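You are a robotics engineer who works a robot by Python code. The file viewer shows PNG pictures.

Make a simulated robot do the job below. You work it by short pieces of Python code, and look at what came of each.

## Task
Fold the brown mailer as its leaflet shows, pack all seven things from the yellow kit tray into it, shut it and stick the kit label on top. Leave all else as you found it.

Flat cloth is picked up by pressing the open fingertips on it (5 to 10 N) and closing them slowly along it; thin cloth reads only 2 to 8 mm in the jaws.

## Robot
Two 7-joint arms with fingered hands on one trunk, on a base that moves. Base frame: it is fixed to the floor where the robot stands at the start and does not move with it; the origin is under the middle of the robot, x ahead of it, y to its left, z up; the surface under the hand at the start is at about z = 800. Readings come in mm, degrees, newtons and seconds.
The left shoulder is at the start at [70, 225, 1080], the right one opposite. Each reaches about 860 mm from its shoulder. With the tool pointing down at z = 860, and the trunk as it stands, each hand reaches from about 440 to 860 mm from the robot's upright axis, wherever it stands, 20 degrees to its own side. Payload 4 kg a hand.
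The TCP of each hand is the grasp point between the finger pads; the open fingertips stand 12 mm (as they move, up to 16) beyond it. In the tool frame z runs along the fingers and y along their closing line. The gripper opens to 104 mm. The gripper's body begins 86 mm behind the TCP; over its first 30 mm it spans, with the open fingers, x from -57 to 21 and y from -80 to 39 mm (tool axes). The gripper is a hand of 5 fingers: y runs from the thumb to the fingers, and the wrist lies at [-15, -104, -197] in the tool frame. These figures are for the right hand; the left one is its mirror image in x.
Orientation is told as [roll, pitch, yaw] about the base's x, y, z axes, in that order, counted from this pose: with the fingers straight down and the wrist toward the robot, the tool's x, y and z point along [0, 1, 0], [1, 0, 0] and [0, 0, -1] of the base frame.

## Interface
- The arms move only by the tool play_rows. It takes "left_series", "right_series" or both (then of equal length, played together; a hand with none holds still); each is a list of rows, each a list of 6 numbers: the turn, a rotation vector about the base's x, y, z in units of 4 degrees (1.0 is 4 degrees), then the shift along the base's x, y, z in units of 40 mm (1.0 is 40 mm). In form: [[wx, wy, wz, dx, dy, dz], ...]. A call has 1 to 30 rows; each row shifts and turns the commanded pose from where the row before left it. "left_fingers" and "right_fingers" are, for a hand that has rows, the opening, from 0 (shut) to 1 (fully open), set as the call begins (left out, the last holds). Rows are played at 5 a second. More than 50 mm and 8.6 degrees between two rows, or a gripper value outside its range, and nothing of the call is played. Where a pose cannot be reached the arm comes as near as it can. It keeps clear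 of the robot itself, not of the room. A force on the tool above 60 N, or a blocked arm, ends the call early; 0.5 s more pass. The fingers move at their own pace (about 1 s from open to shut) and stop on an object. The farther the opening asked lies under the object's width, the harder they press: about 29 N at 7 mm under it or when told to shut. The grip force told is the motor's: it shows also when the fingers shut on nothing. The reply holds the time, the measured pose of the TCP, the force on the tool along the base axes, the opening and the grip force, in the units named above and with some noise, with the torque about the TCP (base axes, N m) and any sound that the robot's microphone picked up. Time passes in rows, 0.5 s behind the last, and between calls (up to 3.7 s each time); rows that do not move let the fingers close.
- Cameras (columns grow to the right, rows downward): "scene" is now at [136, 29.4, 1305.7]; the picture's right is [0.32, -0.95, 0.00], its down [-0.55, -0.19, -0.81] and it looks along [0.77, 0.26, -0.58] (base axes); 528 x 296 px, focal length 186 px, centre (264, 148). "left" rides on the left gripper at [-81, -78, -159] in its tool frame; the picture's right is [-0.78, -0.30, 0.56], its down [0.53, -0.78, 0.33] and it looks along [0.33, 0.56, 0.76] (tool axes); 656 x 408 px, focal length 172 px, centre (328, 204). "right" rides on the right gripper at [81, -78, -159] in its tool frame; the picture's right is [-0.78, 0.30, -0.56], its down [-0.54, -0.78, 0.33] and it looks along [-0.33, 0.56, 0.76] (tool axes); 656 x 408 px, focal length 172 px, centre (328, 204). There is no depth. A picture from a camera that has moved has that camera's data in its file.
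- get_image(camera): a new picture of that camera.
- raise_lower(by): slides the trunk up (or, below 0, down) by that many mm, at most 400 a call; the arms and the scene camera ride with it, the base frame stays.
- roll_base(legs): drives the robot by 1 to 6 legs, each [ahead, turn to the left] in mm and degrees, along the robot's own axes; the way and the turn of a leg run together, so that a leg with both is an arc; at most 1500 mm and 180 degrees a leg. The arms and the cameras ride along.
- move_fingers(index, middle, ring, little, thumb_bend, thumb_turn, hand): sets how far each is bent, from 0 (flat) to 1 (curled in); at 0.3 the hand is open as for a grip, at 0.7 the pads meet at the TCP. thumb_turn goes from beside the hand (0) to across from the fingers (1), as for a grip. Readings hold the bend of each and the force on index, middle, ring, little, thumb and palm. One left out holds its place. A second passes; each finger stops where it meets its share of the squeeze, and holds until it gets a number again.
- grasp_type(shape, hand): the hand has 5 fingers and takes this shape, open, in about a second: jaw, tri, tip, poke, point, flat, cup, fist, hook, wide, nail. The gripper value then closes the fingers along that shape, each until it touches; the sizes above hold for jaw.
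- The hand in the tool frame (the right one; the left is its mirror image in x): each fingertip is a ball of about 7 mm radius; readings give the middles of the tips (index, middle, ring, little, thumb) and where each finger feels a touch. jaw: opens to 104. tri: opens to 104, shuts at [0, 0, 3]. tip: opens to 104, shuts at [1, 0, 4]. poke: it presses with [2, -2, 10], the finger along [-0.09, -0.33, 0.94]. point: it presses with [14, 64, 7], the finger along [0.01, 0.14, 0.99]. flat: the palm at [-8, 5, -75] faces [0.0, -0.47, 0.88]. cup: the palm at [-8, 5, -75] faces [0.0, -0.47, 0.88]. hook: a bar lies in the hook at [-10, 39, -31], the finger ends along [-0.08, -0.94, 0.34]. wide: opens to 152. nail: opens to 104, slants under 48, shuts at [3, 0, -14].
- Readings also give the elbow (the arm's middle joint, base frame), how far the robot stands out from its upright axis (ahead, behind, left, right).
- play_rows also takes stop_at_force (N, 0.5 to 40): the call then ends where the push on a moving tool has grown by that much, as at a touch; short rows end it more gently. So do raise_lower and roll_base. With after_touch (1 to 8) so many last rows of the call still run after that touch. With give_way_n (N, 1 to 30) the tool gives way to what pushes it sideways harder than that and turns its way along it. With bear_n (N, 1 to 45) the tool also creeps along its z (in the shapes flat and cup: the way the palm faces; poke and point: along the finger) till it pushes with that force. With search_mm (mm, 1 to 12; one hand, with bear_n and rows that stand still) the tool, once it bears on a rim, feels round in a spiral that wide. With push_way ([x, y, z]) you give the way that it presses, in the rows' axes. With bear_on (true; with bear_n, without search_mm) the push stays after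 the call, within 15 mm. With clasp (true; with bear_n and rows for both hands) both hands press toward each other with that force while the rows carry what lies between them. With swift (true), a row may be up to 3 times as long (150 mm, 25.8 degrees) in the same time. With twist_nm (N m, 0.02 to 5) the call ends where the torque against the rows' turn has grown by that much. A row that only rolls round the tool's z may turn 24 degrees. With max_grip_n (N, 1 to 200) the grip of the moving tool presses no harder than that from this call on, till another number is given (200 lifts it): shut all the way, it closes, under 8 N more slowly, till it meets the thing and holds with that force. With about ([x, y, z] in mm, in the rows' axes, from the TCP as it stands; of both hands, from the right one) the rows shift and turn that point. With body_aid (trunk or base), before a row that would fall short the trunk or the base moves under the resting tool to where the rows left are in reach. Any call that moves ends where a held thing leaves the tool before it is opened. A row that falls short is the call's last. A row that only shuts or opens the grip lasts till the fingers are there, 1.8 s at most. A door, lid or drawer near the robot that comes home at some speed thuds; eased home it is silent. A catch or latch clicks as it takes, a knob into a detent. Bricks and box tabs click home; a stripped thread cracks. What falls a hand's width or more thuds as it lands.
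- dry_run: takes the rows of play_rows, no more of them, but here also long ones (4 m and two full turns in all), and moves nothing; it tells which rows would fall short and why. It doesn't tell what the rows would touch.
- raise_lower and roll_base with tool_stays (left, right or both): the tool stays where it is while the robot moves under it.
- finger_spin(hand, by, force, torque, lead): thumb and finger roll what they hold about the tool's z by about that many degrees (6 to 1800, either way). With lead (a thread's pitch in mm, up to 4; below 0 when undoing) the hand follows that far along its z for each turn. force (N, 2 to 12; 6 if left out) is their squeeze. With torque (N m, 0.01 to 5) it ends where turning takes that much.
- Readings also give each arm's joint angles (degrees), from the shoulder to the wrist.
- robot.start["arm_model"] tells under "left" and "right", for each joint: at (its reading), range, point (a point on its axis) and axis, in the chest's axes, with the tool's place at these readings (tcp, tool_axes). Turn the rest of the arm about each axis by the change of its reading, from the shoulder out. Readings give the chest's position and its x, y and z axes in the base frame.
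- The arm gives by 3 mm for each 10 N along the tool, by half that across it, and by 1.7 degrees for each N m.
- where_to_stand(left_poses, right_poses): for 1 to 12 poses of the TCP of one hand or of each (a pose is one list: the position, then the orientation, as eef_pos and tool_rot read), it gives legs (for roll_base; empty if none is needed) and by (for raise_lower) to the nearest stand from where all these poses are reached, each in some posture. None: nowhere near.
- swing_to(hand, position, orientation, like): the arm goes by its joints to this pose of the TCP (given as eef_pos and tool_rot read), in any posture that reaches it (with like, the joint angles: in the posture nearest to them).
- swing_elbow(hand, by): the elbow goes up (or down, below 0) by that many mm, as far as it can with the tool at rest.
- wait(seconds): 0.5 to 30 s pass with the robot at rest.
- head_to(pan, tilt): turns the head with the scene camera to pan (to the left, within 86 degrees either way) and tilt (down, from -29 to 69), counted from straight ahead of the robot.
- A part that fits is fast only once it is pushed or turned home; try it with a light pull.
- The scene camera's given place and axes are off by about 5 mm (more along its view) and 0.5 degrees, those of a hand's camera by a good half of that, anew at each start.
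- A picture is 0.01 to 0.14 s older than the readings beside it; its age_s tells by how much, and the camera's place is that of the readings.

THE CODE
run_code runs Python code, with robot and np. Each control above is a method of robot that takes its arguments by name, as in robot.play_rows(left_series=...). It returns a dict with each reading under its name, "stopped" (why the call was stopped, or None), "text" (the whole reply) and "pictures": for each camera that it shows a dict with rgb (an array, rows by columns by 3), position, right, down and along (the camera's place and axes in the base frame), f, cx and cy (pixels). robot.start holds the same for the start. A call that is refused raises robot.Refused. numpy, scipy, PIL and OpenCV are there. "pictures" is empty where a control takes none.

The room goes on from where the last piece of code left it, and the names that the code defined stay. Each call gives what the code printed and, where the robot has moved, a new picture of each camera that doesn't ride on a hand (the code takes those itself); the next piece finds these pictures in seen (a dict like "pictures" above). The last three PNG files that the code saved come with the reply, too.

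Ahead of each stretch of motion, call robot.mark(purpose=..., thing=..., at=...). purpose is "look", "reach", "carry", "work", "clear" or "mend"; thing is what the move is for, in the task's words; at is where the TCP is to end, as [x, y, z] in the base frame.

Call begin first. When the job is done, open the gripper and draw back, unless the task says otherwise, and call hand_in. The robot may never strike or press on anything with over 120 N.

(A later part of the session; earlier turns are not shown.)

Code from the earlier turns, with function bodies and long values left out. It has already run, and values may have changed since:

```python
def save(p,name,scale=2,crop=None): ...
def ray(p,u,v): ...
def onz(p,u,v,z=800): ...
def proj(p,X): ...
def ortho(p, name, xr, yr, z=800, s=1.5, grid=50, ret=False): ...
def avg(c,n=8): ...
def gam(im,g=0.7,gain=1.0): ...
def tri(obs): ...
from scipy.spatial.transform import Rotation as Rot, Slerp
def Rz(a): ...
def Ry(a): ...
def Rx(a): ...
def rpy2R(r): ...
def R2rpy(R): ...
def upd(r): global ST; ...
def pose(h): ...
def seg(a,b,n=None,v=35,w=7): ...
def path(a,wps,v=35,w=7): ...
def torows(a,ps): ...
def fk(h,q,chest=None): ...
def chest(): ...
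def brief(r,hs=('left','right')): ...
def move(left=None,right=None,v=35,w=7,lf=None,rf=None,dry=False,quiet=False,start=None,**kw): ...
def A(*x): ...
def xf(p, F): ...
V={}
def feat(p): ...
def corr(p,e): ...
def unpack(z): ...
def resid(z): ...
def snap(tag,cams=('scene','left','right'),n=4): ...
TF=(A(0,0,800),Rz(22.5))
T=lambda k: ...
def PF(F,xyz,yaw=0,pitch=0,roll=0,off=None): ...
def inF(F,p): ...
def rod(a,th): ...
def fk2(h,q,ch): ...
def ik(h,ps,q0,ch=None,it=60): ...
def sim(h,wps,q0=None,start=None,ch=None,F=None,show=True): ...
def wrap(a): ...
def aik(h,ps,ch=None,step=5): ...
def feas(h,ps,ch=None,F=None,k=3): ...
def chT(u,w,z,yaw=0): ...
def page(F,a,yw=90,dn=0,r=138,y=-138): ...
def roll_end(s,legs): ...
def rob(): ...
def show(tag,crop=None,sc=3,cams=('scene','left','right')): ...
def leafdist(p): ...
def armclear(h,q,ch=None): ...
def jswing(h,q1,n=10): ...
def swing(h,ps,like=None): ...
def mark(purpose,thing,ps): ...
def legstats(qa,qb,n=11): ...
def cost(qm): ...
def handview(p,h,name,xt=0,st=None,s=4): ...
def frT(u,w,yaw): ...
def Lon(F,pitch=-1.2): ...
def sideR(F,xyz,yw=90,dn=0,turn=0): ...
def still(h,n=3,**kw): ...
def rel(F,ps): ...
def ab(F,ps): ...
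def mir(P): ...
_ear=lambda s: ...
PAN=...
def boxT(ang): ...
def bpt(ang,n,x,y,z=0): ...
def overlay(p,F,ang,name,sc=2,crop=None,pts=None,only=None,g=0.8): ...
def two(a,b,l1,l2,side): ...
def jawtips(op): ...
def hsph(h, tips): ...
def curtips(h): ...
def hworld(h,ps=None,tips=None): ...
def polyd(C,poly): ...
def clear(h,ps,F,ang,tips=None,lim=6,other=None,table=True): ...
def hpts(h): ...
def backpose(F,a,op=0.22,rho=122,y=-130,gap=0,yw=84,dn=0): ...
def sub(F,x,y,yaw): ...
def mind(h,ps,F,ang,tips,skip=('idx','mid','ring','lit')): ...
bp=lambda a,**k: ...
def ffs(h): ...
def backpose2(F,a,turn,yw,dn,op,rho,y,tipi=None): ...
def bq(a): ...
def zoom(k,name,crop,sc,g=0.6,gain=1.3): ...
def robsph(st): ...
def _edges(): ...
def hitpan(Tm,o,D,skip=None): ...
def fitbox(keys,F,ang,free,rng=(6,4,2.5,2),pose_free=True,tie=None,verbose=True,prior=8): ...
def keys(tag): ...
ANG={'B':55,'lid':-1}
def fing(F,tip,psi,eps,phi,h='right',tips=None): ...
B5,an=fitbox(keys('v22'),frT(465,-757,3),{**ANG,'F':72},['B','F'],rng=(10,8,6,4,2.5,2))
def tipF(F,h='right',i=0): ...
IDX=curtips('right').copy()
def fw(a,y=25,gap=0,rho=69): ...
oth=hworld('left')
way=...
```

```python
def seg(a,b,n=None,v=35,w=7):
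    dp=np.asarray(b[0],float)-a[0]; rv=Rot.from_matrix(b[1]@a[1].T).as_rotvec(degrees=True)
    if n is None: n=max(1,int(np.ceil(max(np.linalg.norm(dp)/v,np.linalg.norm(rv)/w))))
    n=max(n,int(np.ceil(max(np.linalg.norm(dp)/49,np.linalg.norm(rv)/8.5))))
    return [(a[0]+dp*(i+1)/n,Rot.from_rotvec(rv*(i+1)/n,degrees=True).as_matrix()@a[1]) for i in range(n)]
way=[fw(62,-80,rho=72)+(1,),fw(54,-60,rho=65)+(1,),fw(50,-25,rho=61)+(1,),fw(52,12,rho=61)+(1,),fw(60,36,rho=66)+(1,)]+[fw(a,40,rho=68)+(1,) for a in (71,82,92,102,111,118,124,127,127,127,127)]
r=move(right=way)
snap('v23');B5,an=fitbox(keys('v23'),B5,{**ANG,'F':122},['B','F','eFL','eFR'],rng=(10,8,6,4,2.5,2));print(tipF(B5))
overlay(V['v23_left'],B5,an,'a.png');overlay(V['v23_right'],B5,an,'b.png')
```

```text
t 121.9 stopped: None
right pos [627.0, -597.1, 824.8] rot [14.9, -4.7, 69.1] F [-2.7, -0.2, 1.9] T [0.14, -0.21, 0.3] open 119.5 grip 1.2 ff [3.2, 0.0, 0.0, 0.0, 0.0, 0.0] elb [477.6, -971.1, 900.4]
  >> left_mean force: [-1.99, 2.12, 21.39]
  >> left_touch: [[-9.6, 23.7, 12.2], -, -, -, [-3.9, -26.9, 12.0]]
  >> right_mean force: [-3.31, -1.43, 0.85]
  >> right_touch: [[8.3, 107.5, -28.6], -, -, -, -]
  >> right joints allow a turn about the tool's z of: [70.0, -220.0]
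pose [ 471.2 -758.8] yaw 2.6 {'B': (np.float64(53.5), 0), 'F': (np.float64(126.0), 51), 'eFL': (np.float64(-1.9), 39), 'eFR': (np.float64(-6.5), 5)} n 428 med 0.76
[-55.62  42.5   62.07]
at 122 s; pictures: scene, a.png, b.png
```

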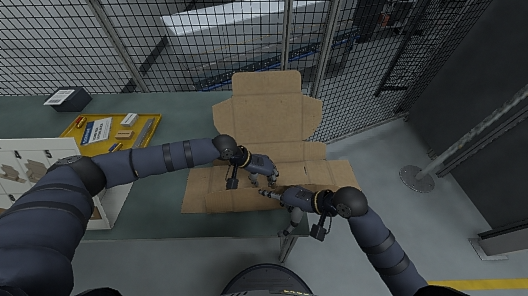

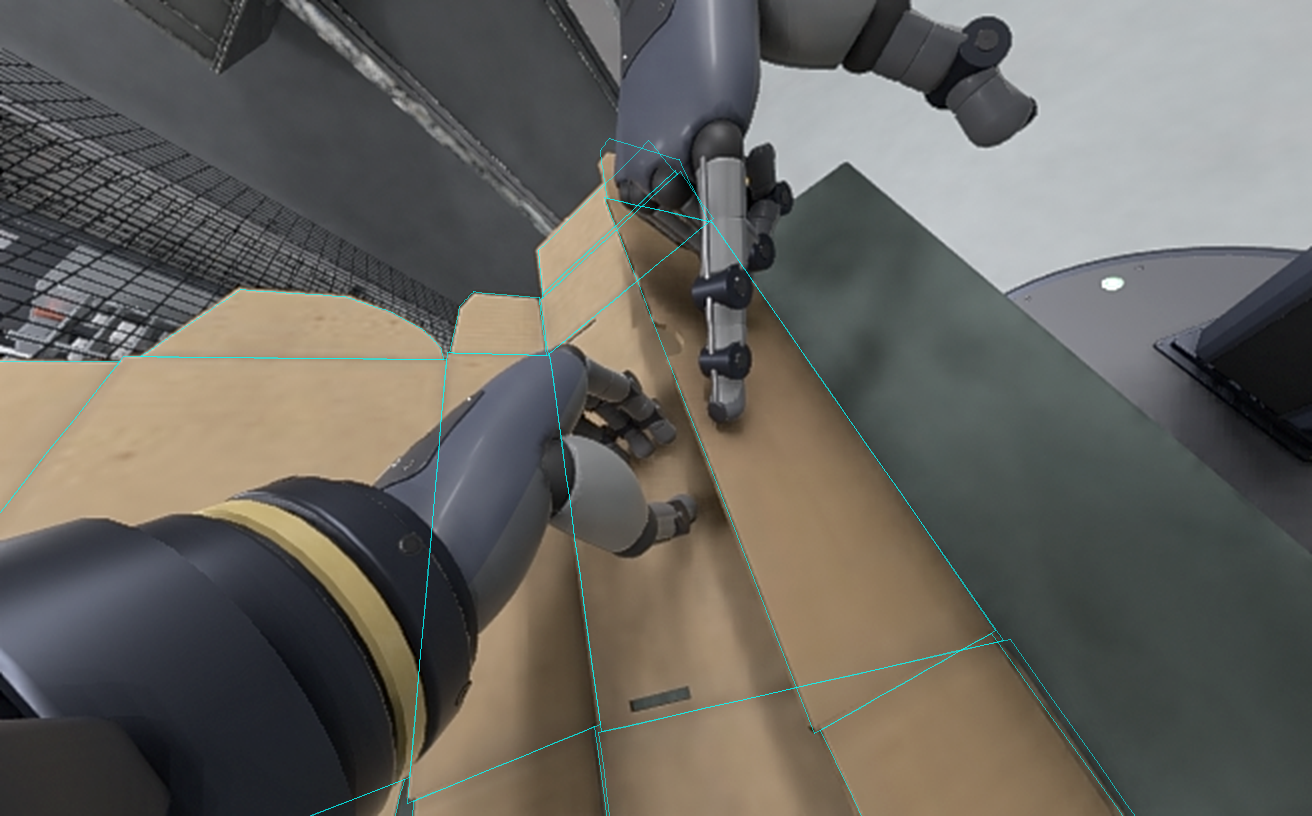

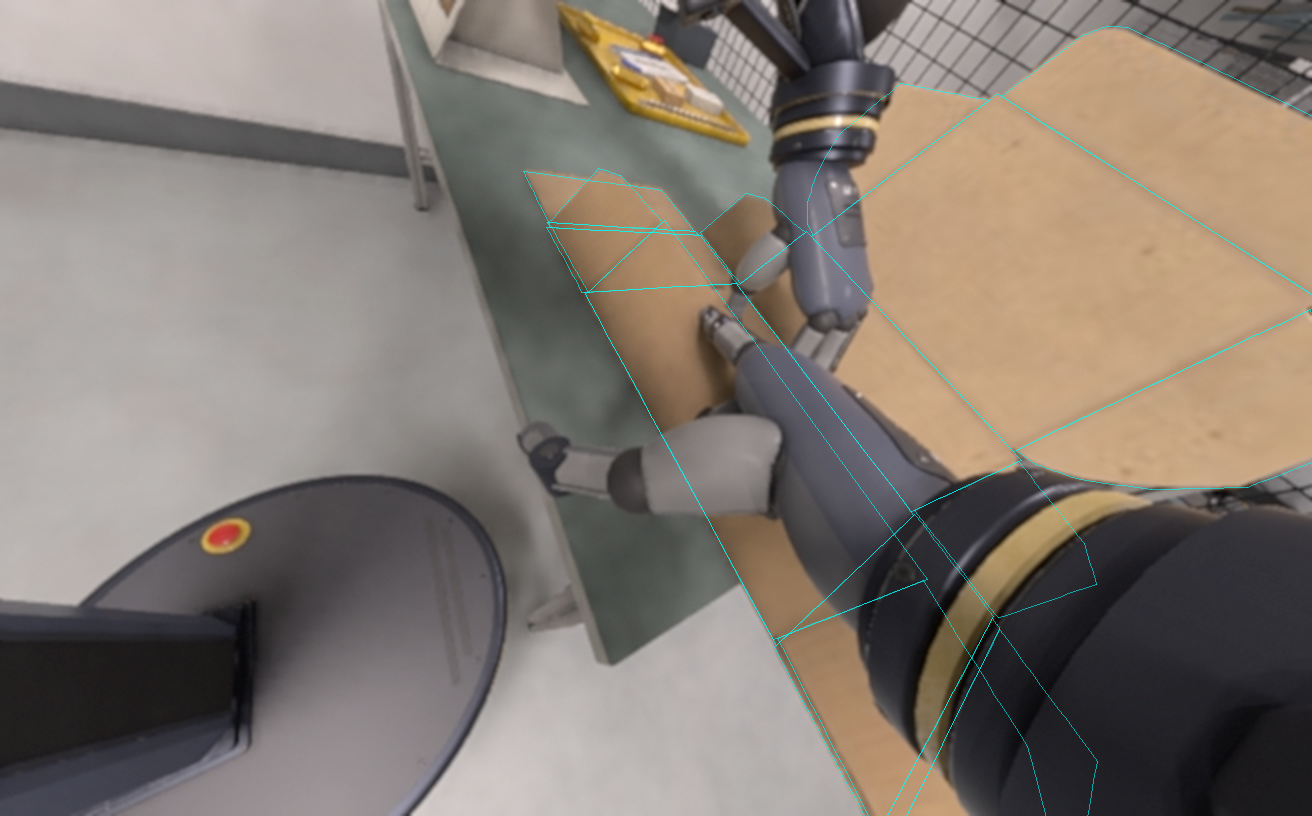

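```python
from scipy.optimize import brentq
def wallang(w,M): return 66+M/0.0035 if w=='F' else brentq(lambda t:0.0034*(t-70)+0.09*np.cos(np.radians(t))-M,0,140)
def earstate(name,e,r=68,h=42,load=1.):
    w=name[1];th=wallang(w,load*0.068/r*h*np.cos(np.radians(e)));return {w:th,name:e}
def earpose(F,name,e,ori,r=68,h=42,gap=0,load=1.,hand='right',tips=None):
    an=earstate(name,e,r,h,load);sx=-1 if name[1]=='F' else 1;sy=1 if name[2]=='L' else -1
    return fing(F,bpt(an,name,sx*(91+h),sy*(135+r),-9-gap),*ori,h=hand,tips=tips),an
ANG={'B':54,'lid':-1,'F':66}
oth=hworld('left')
oF=lambda e:(np.interp(e,[0,60,130],[50,60,75]),np.interp(e,[0,60,130],[22,32,35]),np.interp(e,[0,130],[20,20]))
oB=lambda e:(np.interp(e,[0,60,130],[78,75,65]),np.interp(e,[0,60,130],[12,28,32]),np.interp(e,[0,60,130],[10,10,20]))
for nm,o,aa in (('eFR',oF,{}),('eBR',oB,{'eFR':65})):
    for e,ld in ((0,0),(0,1),(25,1),(50,1),(75,1),(100,1),(130,1)):
        ps,an=earpose(B5,nm,e,o(e),load=ld)
        print(nm,e,{k:round(v) for k,v in an.items()},np.round(inF(B5,ps[0]+ps[1]@IDX[0])),'L=%.0f'%aik('right',ps,step=120)[1],clear('right',ps,B5,{**ANG,**aa,**an},IDX,lim=8,other=oth))
```

```text
eFR 0 {'F': 66, 'eFR': 0} [-116. -203.   36.] L=377 idx/eFR:1
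eFR 0 {'F': 78, 'eFR': 0} [-109. -203.   40.] L=377 idx/eFR:1
eFR 25 {'F': 77, 'eFR': 25} [ -80. -200.   47.] L=383 idx/eFR:1
eFR 50 {'F': 74, 'eFR': 50} [ -58. -186.   54.] L=384 idx/eFR:1
eFR 75 {'F': 69, 'eFR': 75} [ -47. -161.   63.] L=385 idx/eFR:1
eFR 100 {'F': 64, 'eFR': 100} [ -48. -132.   69.] L=382 idx/eFR:1
eFR 130 {'F': 58, 'eFR': 130} [-64. -98.  67.] L=374 idx/eFR:1
eBR 0 {'B': 55, 'eBR': 0} [ 123. -203.   30.] L=640 th/iR:-8 idx/eBR:-5 thP/iR:0 idxP/eBR:5
eBR 0 {'B': 76, 'eBR': 0} [ 110. -203.   40.] L=626 th/iR:-9 idx/eBR:-5 idxP/eBR:5 thP/iR:7
eBR 25 {'B': 74, 'eBR': 25} [  83. -200.   47.] L=580 idx/eBR:1 th/iR:3
eBR 50 {'B': 68, 'eBR': 50} [  64. -186.   57.] L=534 idx/eBR:1
eBR 75 {'B': 60, 'eBR': 75} [  57. -161.   69.] L=498 idx/eBR:1
eBR 100 {'B': 51, 'eBR': 100} [  64. -132.   77.] L=476 idx/eBR:1
eBR 130 {'B': 43, 'eBR': 130} [ 83. -98.  72.] L=467 th/eFR:1 idx/eBR:1
at 122 s; pictures: none, as the robot has not moved
```

```python
def score(h,ps,F,ang,tips,other=None,contact=()):
    n,C,r=hworld(h,ps,tips);n=np.array(n);Cb=(C-F[0])@F[1];best=99
    for k,(R,t) in boxT(ang).items():
        d=polyd((Cb-t)@R,PAN[k][3])-r-1.5
        for a,b,bonus in contact:
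            if b==k: d=d+bonus*(n==a)
        best=min(best,d.min())
    Ct=(C-TF[0])@TF[1];best=min(best,(np.linalg.norm(Ct-np.clip(Ct,[301,-866,-70],[1051,900,0]),axis=1)-r).min())
    if other is not None: best=min(best,(np.linalg.norm(C[:,None]-other[1][None],axis=-1)-r[:,None]-other[2][None]).min()-5)
    return best
for e,ld in ((0,0),(25,1),(130,1)):
    res=[]
    for psi in (60,70,80):
      for eps in (15,25,35,45):
        for phi in (0,25,50):
            ps,an=earpose(B5,'eBR',e,(psi,eps,phi),load=ld,h=50,r=72)
            res.append((round(score('right',ps,B5,{**ANG,'eFR':65,**an},IDX,oth,[('idx','eBR',20),('idxP','eBR',8)]),1),round(aik('right',ps,step=180)[1]),psi,eps,phi))
    print(e,sorted([x for x in res if x[1]<622],reverse=True)[:8])
```

```text
0 [(np.float64(13.1), 591, 70, 25, 25), (np.float64(12.7), 611, 80, 35, 50), (np.float64(12.6), 604, 80, 35, 25), (np.float64(12.5), 593, 80, 35, 0), (np.float64(12.2), 572, 70, 35, 25), (np.float64(12.2), 561, 70, 35, 0), (np.float64(12.1), 578, 70, 35, 50), (np.float64(11.7), 530, 60, 45, 50)]
25 [(np.float64(20.1), 580, 80, 25, 25), (np.float64(19.9), 588, 80, 25, 50), (np.float64(18.0), 546, 70, 25, 25), (np.float64(17.9), 553, 70, 25, 50), (np.float64(17.2), 558, 80, 35, 25), (np.float64(17.2), 546, 80, 35, 0), (np.float64(17.1), 565, 80, 35, 50), (np.float64(16.1), 517, 60, 25, 50)]
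130 [(np.float64(20.5), 542, 80, 25, 50), (np.float64(20.5), 524, 80, 35, 50), (np.float64(20.5), 524, 80, 25, 0), (np.float64(20.5), 519, 80, 35, 25), (np.float64(20.5), 510, 80, 45, 50), (np.float64(20.5), 508, 80, 35, 0), (np.float64(20.5), 506, 80, 45, 25), (np.float64(20.5), 504, 70, 25, 50)]
at 122 s; pictures: none, as the robot has not moved
```

```python
mark('work','brown mailer',fw(133,40))
e0,_=earpose(B5,'eFR',0,oF(0),gap=8,load=0,h=48)
way=[fw(a,40,rho=68)+(1,) for a in (131,134,134,128,117,104,90,77,66)]+[fw(58,20,rho=62)+(1,),fw(52,-40,rho=56),fw(52,-120,rho=52),e0]
r=move(right=way,v=40)
snap('v24');B5,ANG=fitbox(keys('v24'),B5,ANG,['B','F','eFL','eFR'],rng=(10,8,6,4,2.5,2))
overlay(V['v24_left'],B5,ANG,'a.png');overlay(V['v24_right'],B5,ANG,'b.png')
```

```text
t 126.8 stopped: None
right pos [662.9, -837.4, 790.4] rot [19.4, -12.0, 62.6] F [-0.9, 0.2, -0.3] T [0.03, -0.03, -0.01] open 116.9 grip 0.0 ff [0.0, 0.0, 0.1, 0.1, 0.0, 0.0] elb [410.3, -1133.2, 1049.3]
  >> left_touch: [[-9.8, 23.0, 12.1], -, -, -, [-3.8, -27.8, 12.4]]
  >> right joints allow a turn about the tool's z of: [130.0, -160.0]
pose [ 474.  -759.8] yaw 2.1 {'B': (np.float64(53.7), 0), 'F': (np.float64(64.6), 74), 'eFL': (np.float64(-3.0), 42), 'eFR': (np.float64(0.5), 49)} n 564 med 0.90
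at 127 s; pictures: scene, a.png, b.png
```

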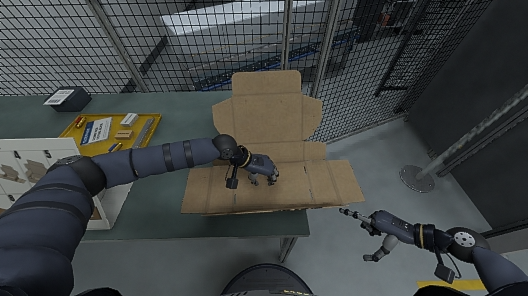

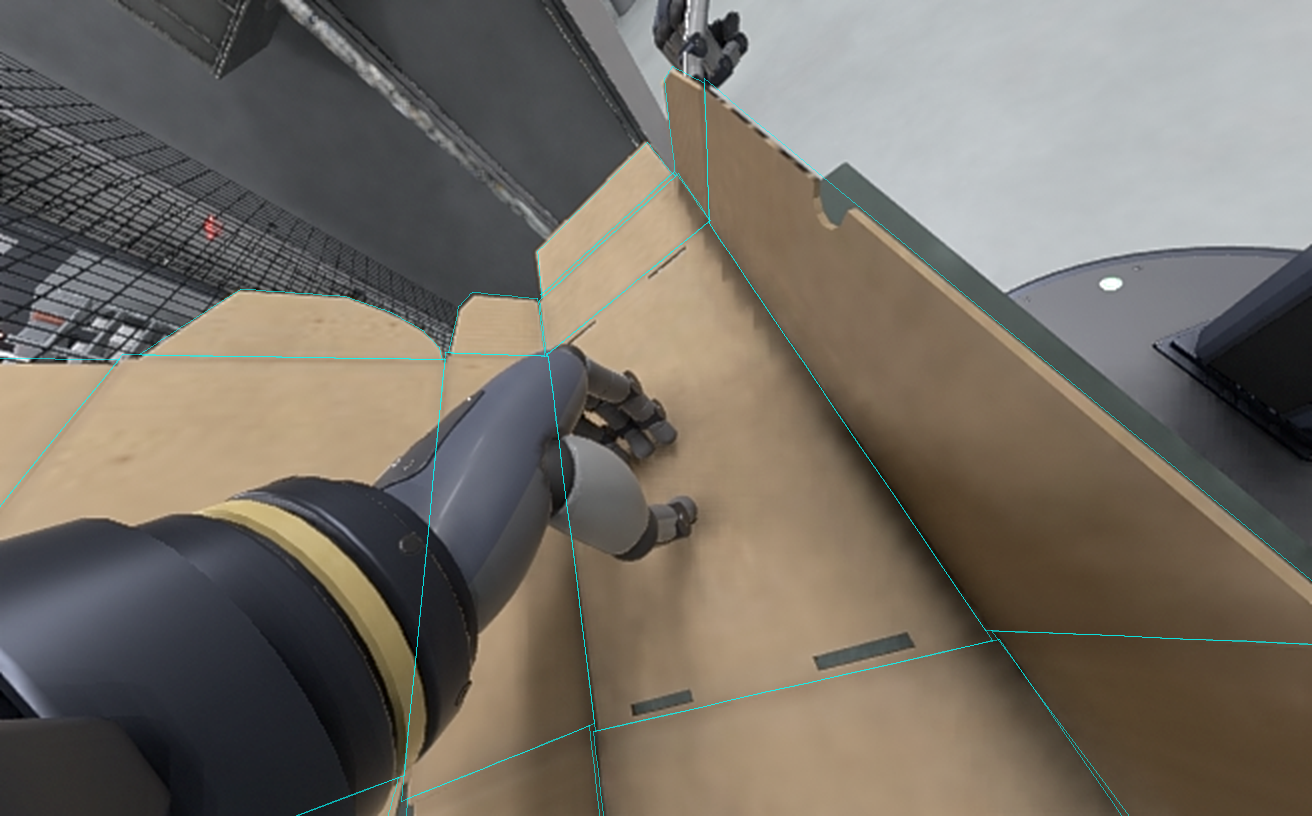

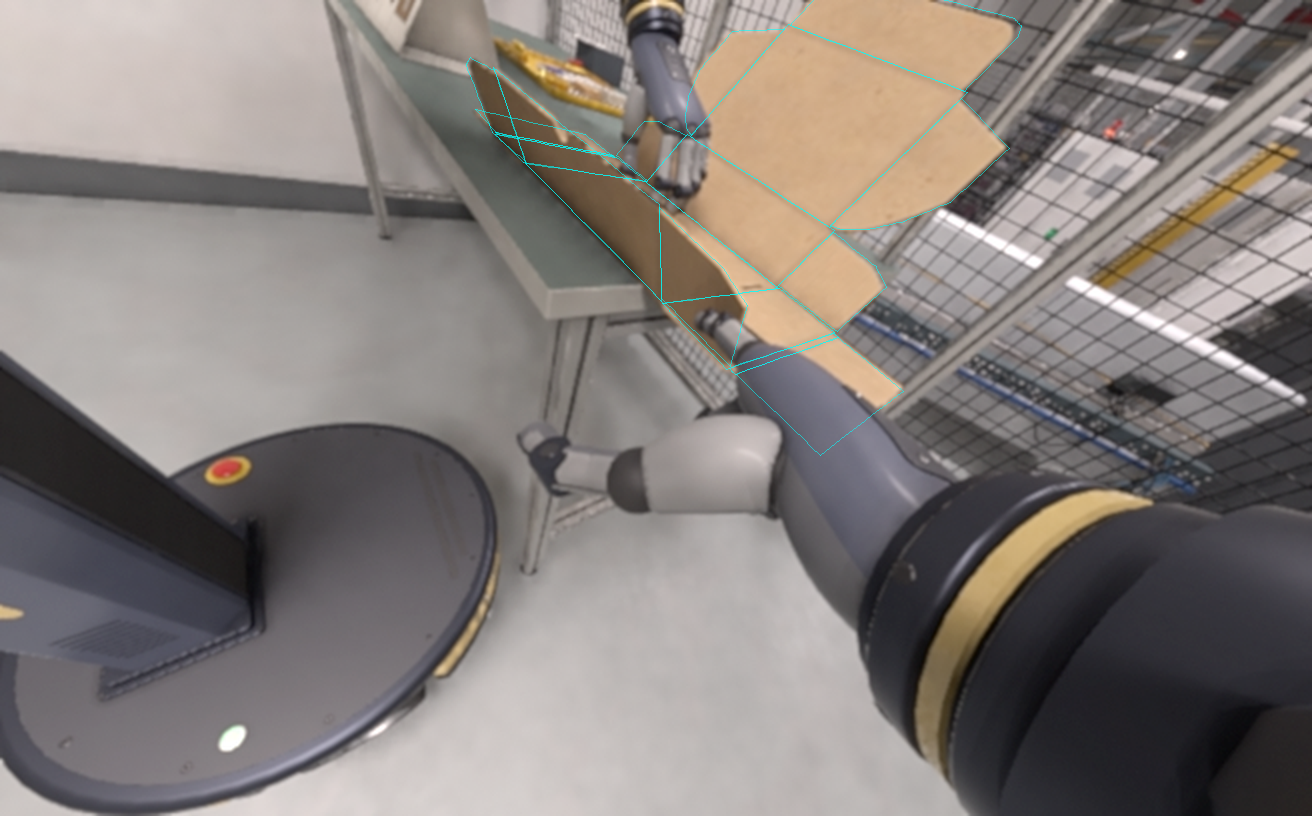

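```python
ANG={'B':54,'lid':-1,'F':65}
way=[earpose(B5,'eFR',e,oF(e),h=46)[0]+(1,) for e in (0,12,26,40,54,68,82,96,110,122,132,137,137,137)]
mark('work','brown mailer',way[-1])
r=move(right=way)
an={**ANG,**earstate('eFR',135,h=46)}
snap('v25');_,an=fitbox(keys('v25'),B5,an,['F','eFR'],rng=(10,8,6,4,2.5,2))
overlay(V['v25_left'],B5,an,'a.png');overlay(V['v25_right'],B5,an,'b.png')
```

```text
t 130.0 stopped: None
right pos [703.0, -732.1, 840.8] rot [16.1, 0.7, 88.0] F [0.6, 0.0, -0.2] T [0.0, 0.01, -0.02] open 116.2 grip 0.0 ff [0.5, 0.1, 0.0, 0.0, 0.0, 0.0] elb [581.6, -1087.7, 1022.6]
  >> left_mean force: [-0.91, 0.63, 19.65]
  >> left_touch: [[-9.7, 24.1, 11.8], -, -, -, [-4.4, -27.0, 12.4]]
  >> right_mean force: [0.5, -0.44, 0.11]
  >> right_touch: [[18.1, 98.8, -20.2], -, -, -, -]
  >> right joints allow a turn about the tool's z of: [100.0, -170.0]
pose [ 473.1 -757.6] yaw 2.4 {'F': (np.float64(51.4), 95), 'eFR': (np.float64(133.1), 61)} n 559 med 0.80
at 130 s; pictures: scene, a.png, b.png
```

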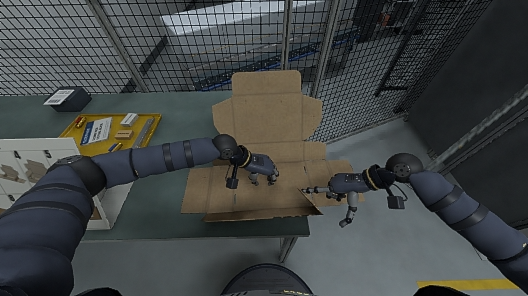

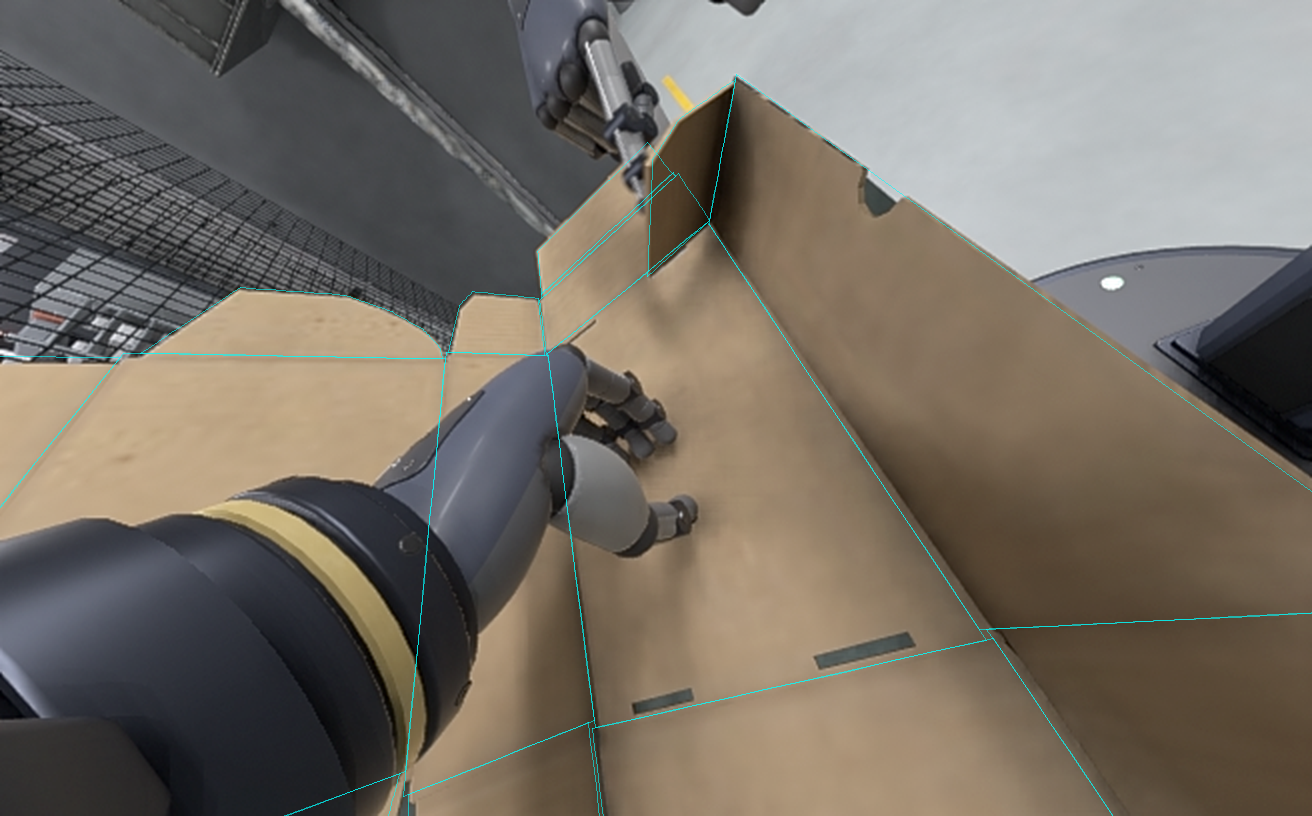

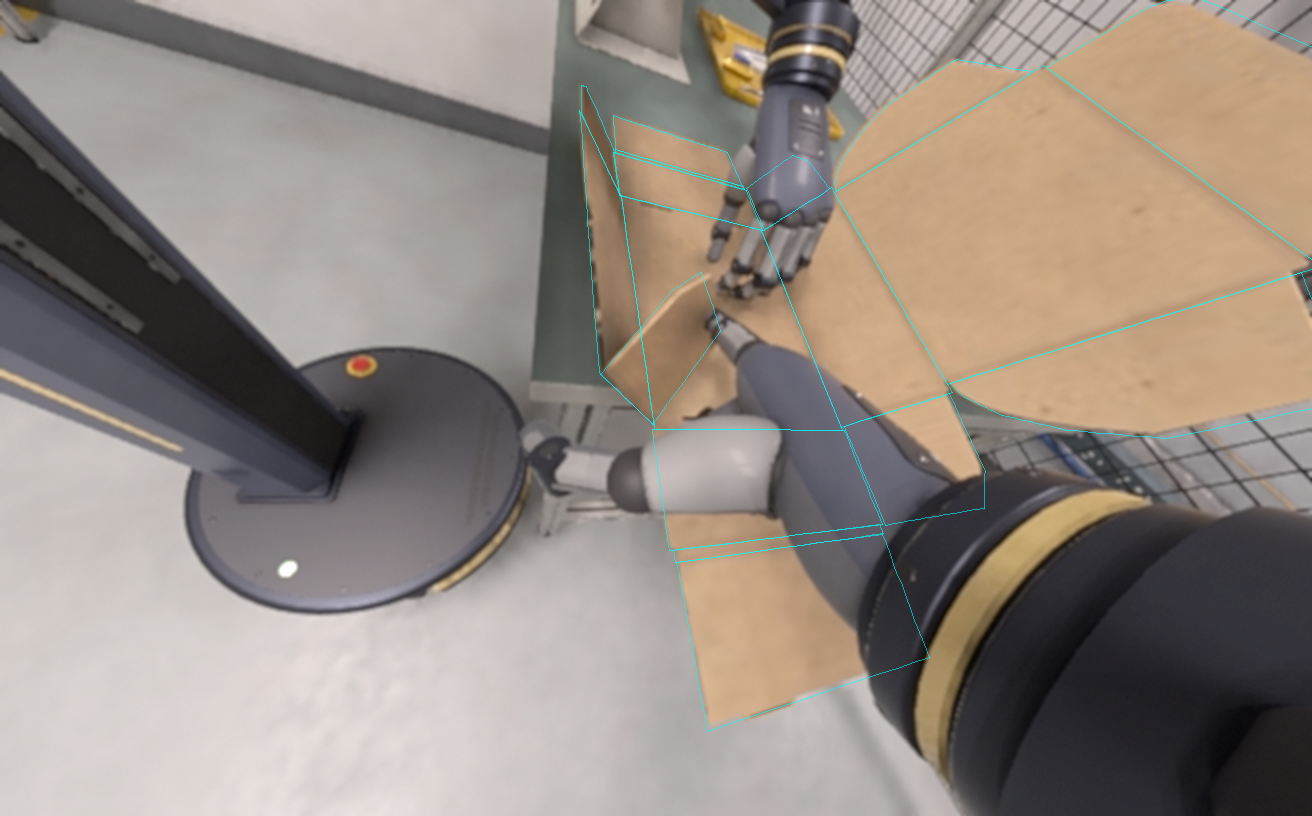

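```python
def earp(F,name,an,ori,r=68,h=46,gap=0,hand='right',tips=None):
    sx=-1 if name[1]=='F' else 1;sy=1 if name[2]=='L' else -1
    return fing(F,bpt(an,name,sx*(91+h),sy*(135+r),-9-gap),*ori,h=hand,tips=tips)
way=[earp(B5,'eFR',{'F':f,'eFR':e},o,h=42,r=70)+(1,) for f,e,o in ((50,142,(80,35,20)),(48,150,(85,35,20)),(47,157,(90,35,20)),(47,157,(90,35,20)),(47,157,(90,35,20)))]
print([clear('right',w[:2],B5,{**ANG,'F':47,'eFR':157},IDX,lim=6,other=oth) for w in way[2:3]])
r=move(right=way)
snap('v26');_,an=fitbox(keys('v26'),B5,{**ANG,'F':46,'eFR':152},['F','eFR'],rng=(10,8,6,4,2.5,2))
overlay(V['v26_left'],B5,an,'a.png');overlay(V['v26_right'],B5,an,'b.png')
```

```text
['idx/eFR:1']
t 131.9 stopped: None
right pos [700.8, -719.1, 830.8] rot [16.3, 0.2, 103.1] F [0.8, -0.4, -0.4] T [0.0, 0.04, -0.08] open 113.2 grip 0.2 ff [0.7, 0.0, 0.0, 0.0, 0.0, 0.0] elb [609.1, -1052.8, 1002.5]
  >> left_mean force: [-0.88, 0.33, 19.29]
  >> left_touch: [[-10.2, 23.3, 12.0], -, -, -, [-3.6, -27.3, 11.2]]
  >> right_mean force: [0.24, 0.22, 0.48]
  >> right_touch: [[15.7, 94.0, -16.3], -, -, -, -]
  >> right joints allow a turn about the tool's z of: [110.0, -160.0]
pose [ 472.  -758.2] yaw 2.4 {'F': (np.float64(49.5), 63), 'eFR': (np.float64(159.0), 69)} n 517 med 0.56
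at 132 s; pictures: scene, a.png, b.png
```

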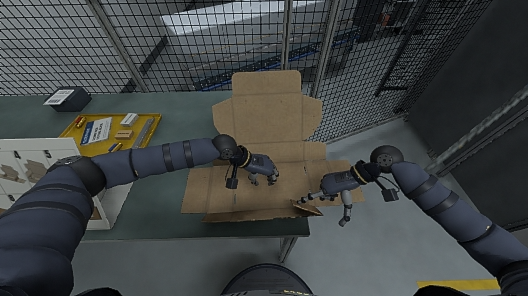

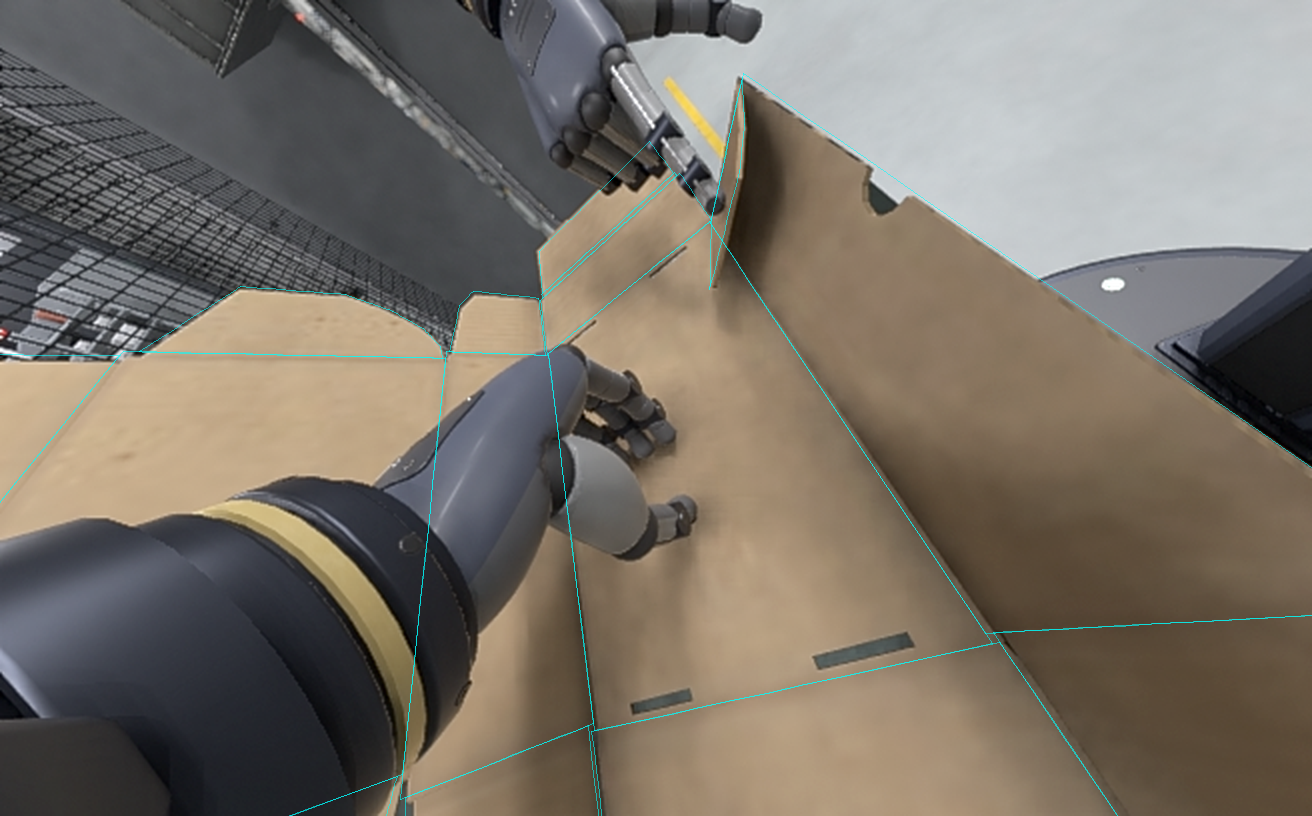

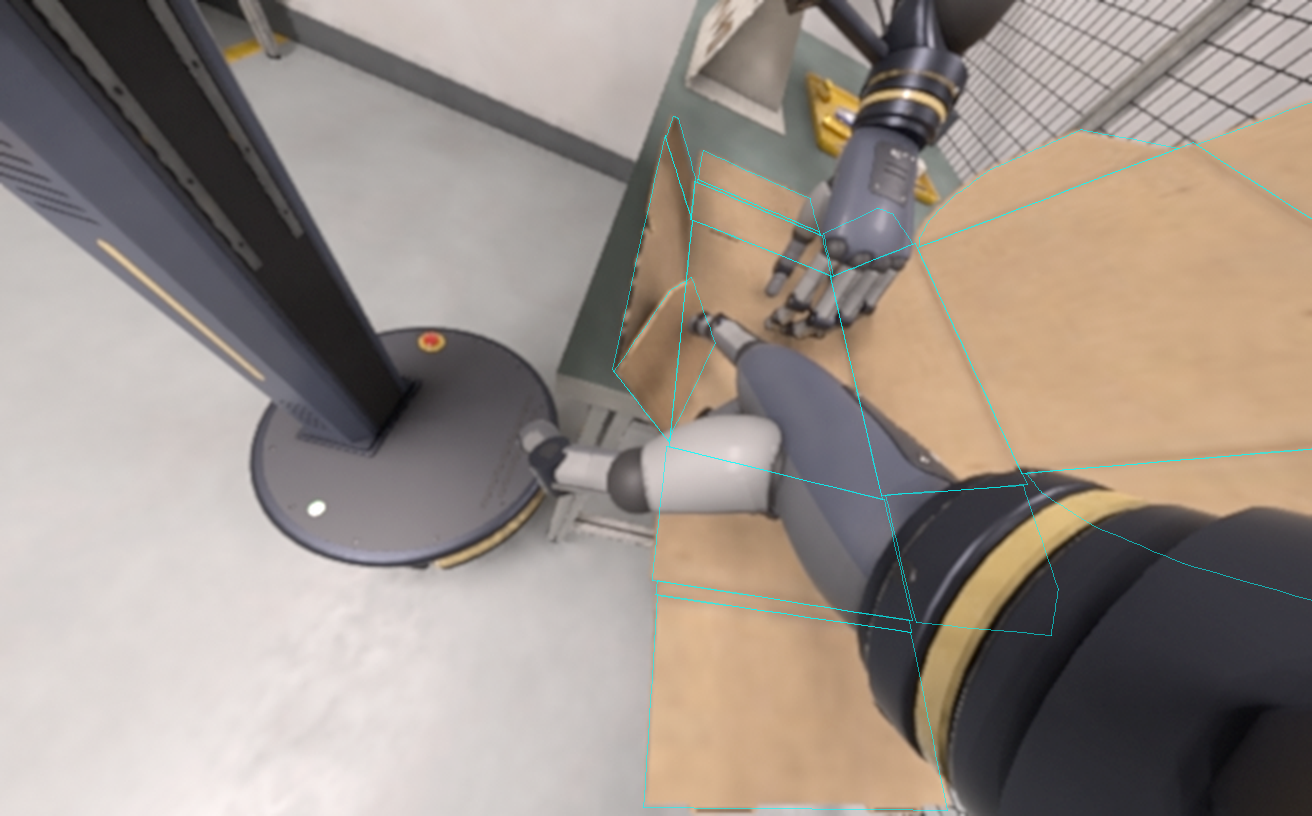

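```python
B5=frT(472.5,-758.3,2.4)
b0=earpose(B5,'eBR',0,(75,30,30),load=0,h=50,r=72,gap=9)[0]
tipb=inF(B5,b0[0]+b0[1]@IDX[0]);print(tipb)
way=[earp(B5,'eFR',{'F':f,'eFR':e},(o,35,20),h=44,r=70)+(1,) for f,e,o in ((50,147,88),(53,132,85),(57,115,82),(60,98,80),(63,82,78),(65,66,76))]
way+=[fing(B5,(10,-215,68),74,33,25),fing(B5,(85,-243,55),72,31,30),fing(B5,(128,-236,38),73,30,30),b0]
pR=pose('right')
for ps in path(way[5][:2],way[6:],v=12):
    c=clear('right',ps,B5,{**ANG,'eFR':78},IDX,lim=6,other=oth);L=aik('right',ps,step=180)[1]
    if c or L>615: print(np.round(inF(B5,ps[0]+ps[1]@IDX[0])),round(L),c)
d=move(right=way,dry=True)
```

```text
[ 134.58 -207.     31.41]
[ 130. -226.   36.] 604 idx/eBR:4
[ 132. -217.   34.] 605 idx/eBR:1
[ 135. -207.   31.] 606 idx/eBR:-1 idxP/eBR:5
14 every row is in reach
right fingertips at the last pose, as now bent (base frame): [[931.0, -652.0, 832.0], [952.0, -762.0, 841.0], [966.0, -766.0, 840.0], [978.0, -767.0, 839.0], [870.0, -764.0, 843.0]]
at 132 s; pictures: scene
```

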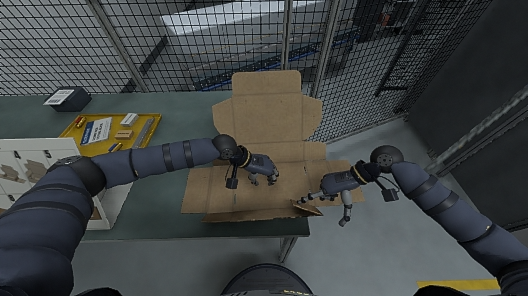

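```python
way[-1]=earpose(B5,'eBR',0,(75,30,30),load=0,h=50,r=72,gap=13)[0];way[-2]=fing(B5,(133,-238,36),73,30,30)
mark('reach','brown mailer',way[-1])
r=move(right=way,quiet=True)
oB=lambda e:(np.interp(e,[0,60,135],[76,76,72]),np.interp(e,[0,60,135],[30,32,36]),np.interp(e,[0,60,135],[30,25,25]))
way=[earpose(B5,'eBR',0,oB(0),load=.5,h=49,r=72,gap=5)[0]+(1,)]+[earpose(B5,'eBR',e,oB(e),h=np.interp(e,[0,100],[48,40]),r=70,load=1.1,gap=max(0,4-e/5))[0]+(1,) for e in (2,13,26,40,54,68,82,96,110,122,132,138,138)]
mark('work','brown mailer',way[-1])
r=move(right=way)
an={**ANG,'eFR':78,**earstate('eBR',135,h=40,r=70,load=1.2)};print(an)
snap('v27');_,an=fitbox(keys('v27'),B5,an,['F','eFR','B','lid','eBR'],rng=(14,10,8,6,4,2.5,2))
overlay(V['v27_left'],B5,an,'a.png');overlay(V['v27_right'],B5,an,'b.png')
```

```text
t 138.8 stopped: None
right pos [835.1, -660.7, 844.8] rot [20.1, 2.1, 82.6] F [-0.4, -0.4, 0.4] T [0.05, -0.03, 0.01] open 120.9 grip 0.3 ff [0.5, 0.0, 0.0, 0.0, 0.0, 0.1] elb [672.0, -970.7, 995.7]
  >> left_touch: [[-10.2, 24.0, 12.4], -, -, -, [-4.3, -27.0, 11.7]]
  >> right_touch: [[3.6, 107.8, -27.6], -, -, -, -]
  >> right joints allow a turn about the tool's z of: [200.0, -130.0]
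{'B': 40.035407194569174, 'lid': -1, 'F': 65, 'eFR': 78, 'eBR': 135}
pose [ 472.2 -757.9] yaw 2.5 {'F': (np.float64(53.1), 69), 'eFR': (np.float64(82.1), 77), 'B': (np.float64(43.0), 0), 'lid': (np.float64(-5.6), 0), 'eBR': (np.float64(140.2), 38)} n 613 med 0.72
at 139 s; pictures: scene, a.png, b.png
```

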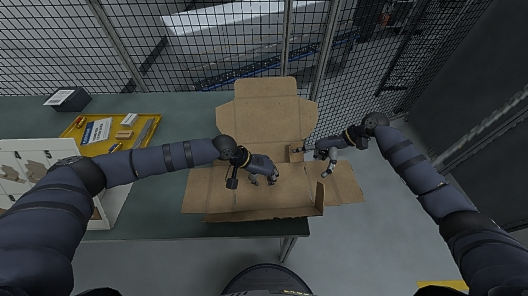

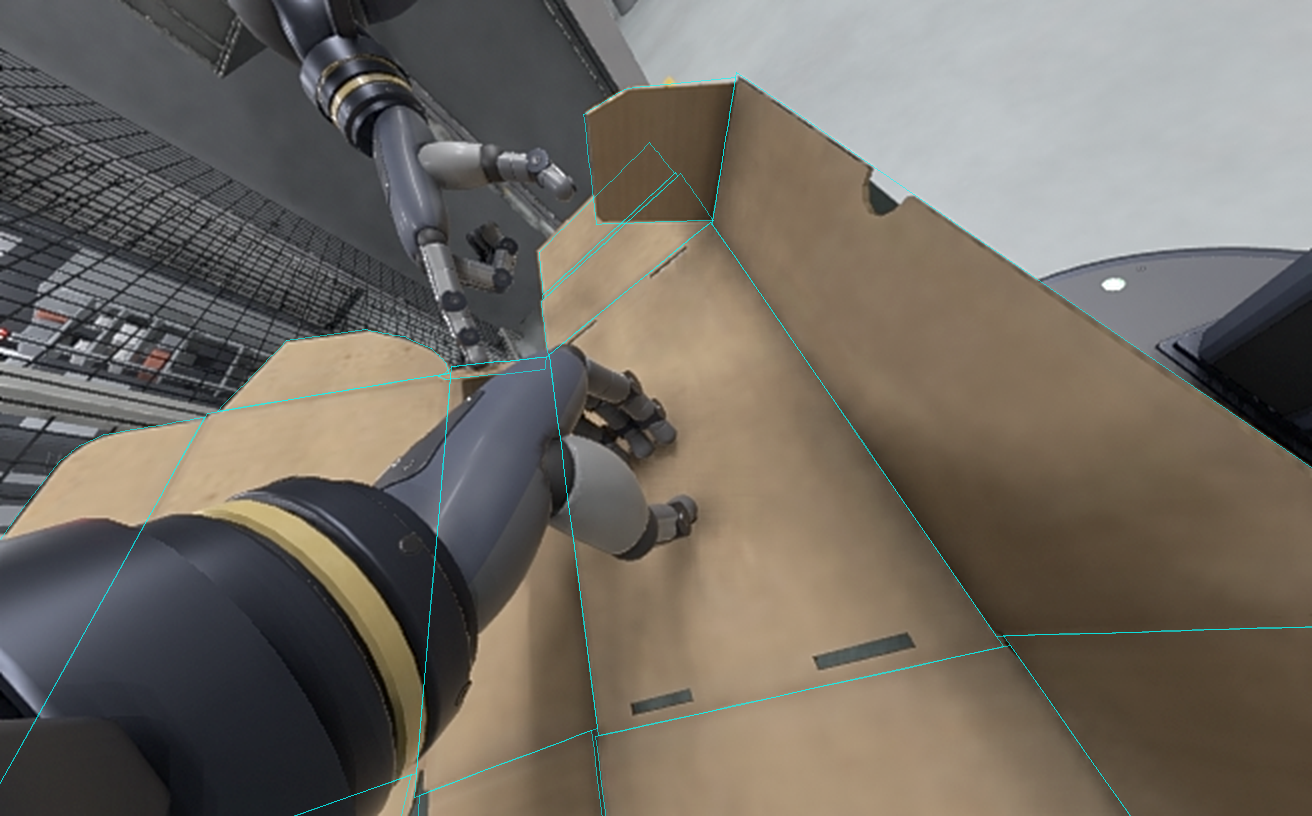

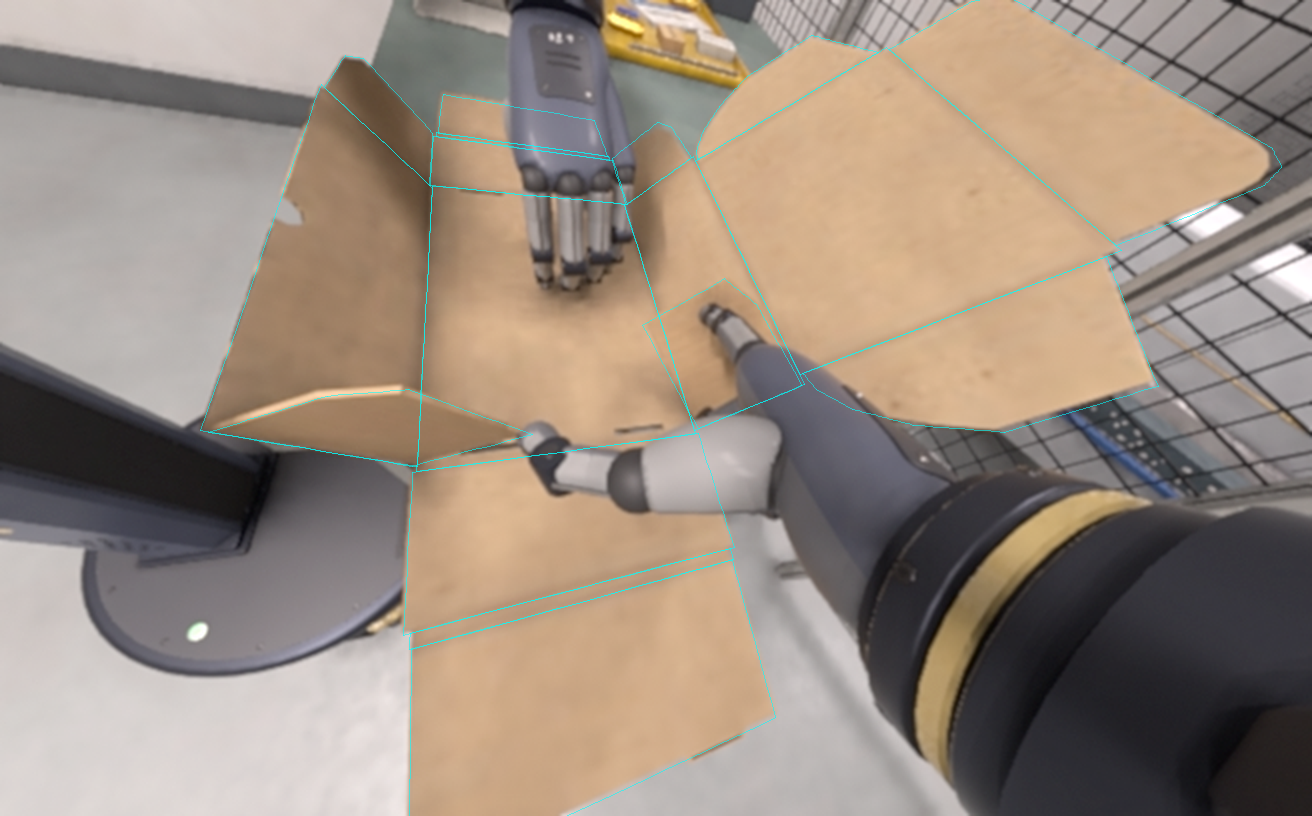

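```python
print(tipF(B5))
ANG={'B':43,'lid':-3,'F':53,'eFR':82}
way=[earp(B5,'eBR',{'B':b,'eBR':e},o,h=40,r=70)+(1,) for b,e,o in ((41,146,(70,37,25)),(39,153,(67,38,25)),(38,159,(65,39,25)),(38,159,(65,39,25)),(39,150,(68,38,25)),(41,135,(71,37,25)),(43,118,(73,36,25)),(45,100,(74,36,25)),(46,84,(75,36,25)),(47,68,(75,36,25)))]
for w,b,e in zip(way,(41,39,38),(146,153,159)): print(clear('right',w[:2],B5,{**ANG,'B':b,'eBR':e},IDX,lim=8,other=oth))
up=fing(B5,(20,-200,150),60,45,15)
mark('work','brown mailer',way[2])
r=move(right=way+[up])
snap('v28');B5,ANG=fitbox(keys('v28'),B5,{**ANG,'B':46,'eBR':80},['F','eFR','B','lid','eBR'],rng=(14,10,8,6,4,2.5,2))
overlay(V['v28_left'],B5,ANG,'a.png');overlay(V['v28_right'],B5,ANG,'b.png')
```

```text
[ 94.76 -90.19  70.52]
idx/eBR:1
idx/eBR:1
idx/eBR:1
t 142.4 stopped: None
right pos [812.8, -790.8, 939.6] rot [10.4, 9.6, 76.1] F [0.1, -0.3, 1.2] T [-0.02, 0.03, -0.03] open 119.9 grip 0.2 ff [0.0, 0.0, 0.0, 0.0, 0.0, 0.0] elb [634.5, -1085.7, 1075.2]
  >> left_touch: [[-10.0, 23.0, 12.0], -, -, -, [-4.2, -26.6, 12.8]]
  >> right joints allow a turn about the tool's z of: [170.0, -160.0]
pose [ 472.4 -759.1] yaw 2.4 {'F': (np.float64(49.4), 73), 'eFR': (np.float64(83.7), 79), 'B': (np.float64(37.6), 0), 'lid': (np.float64(-5.1), 0), 'eBR': (np.float64(79.7), 73)} n 674 med 0.77
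at 142 s; pictures: scene, a.png, b.png
```

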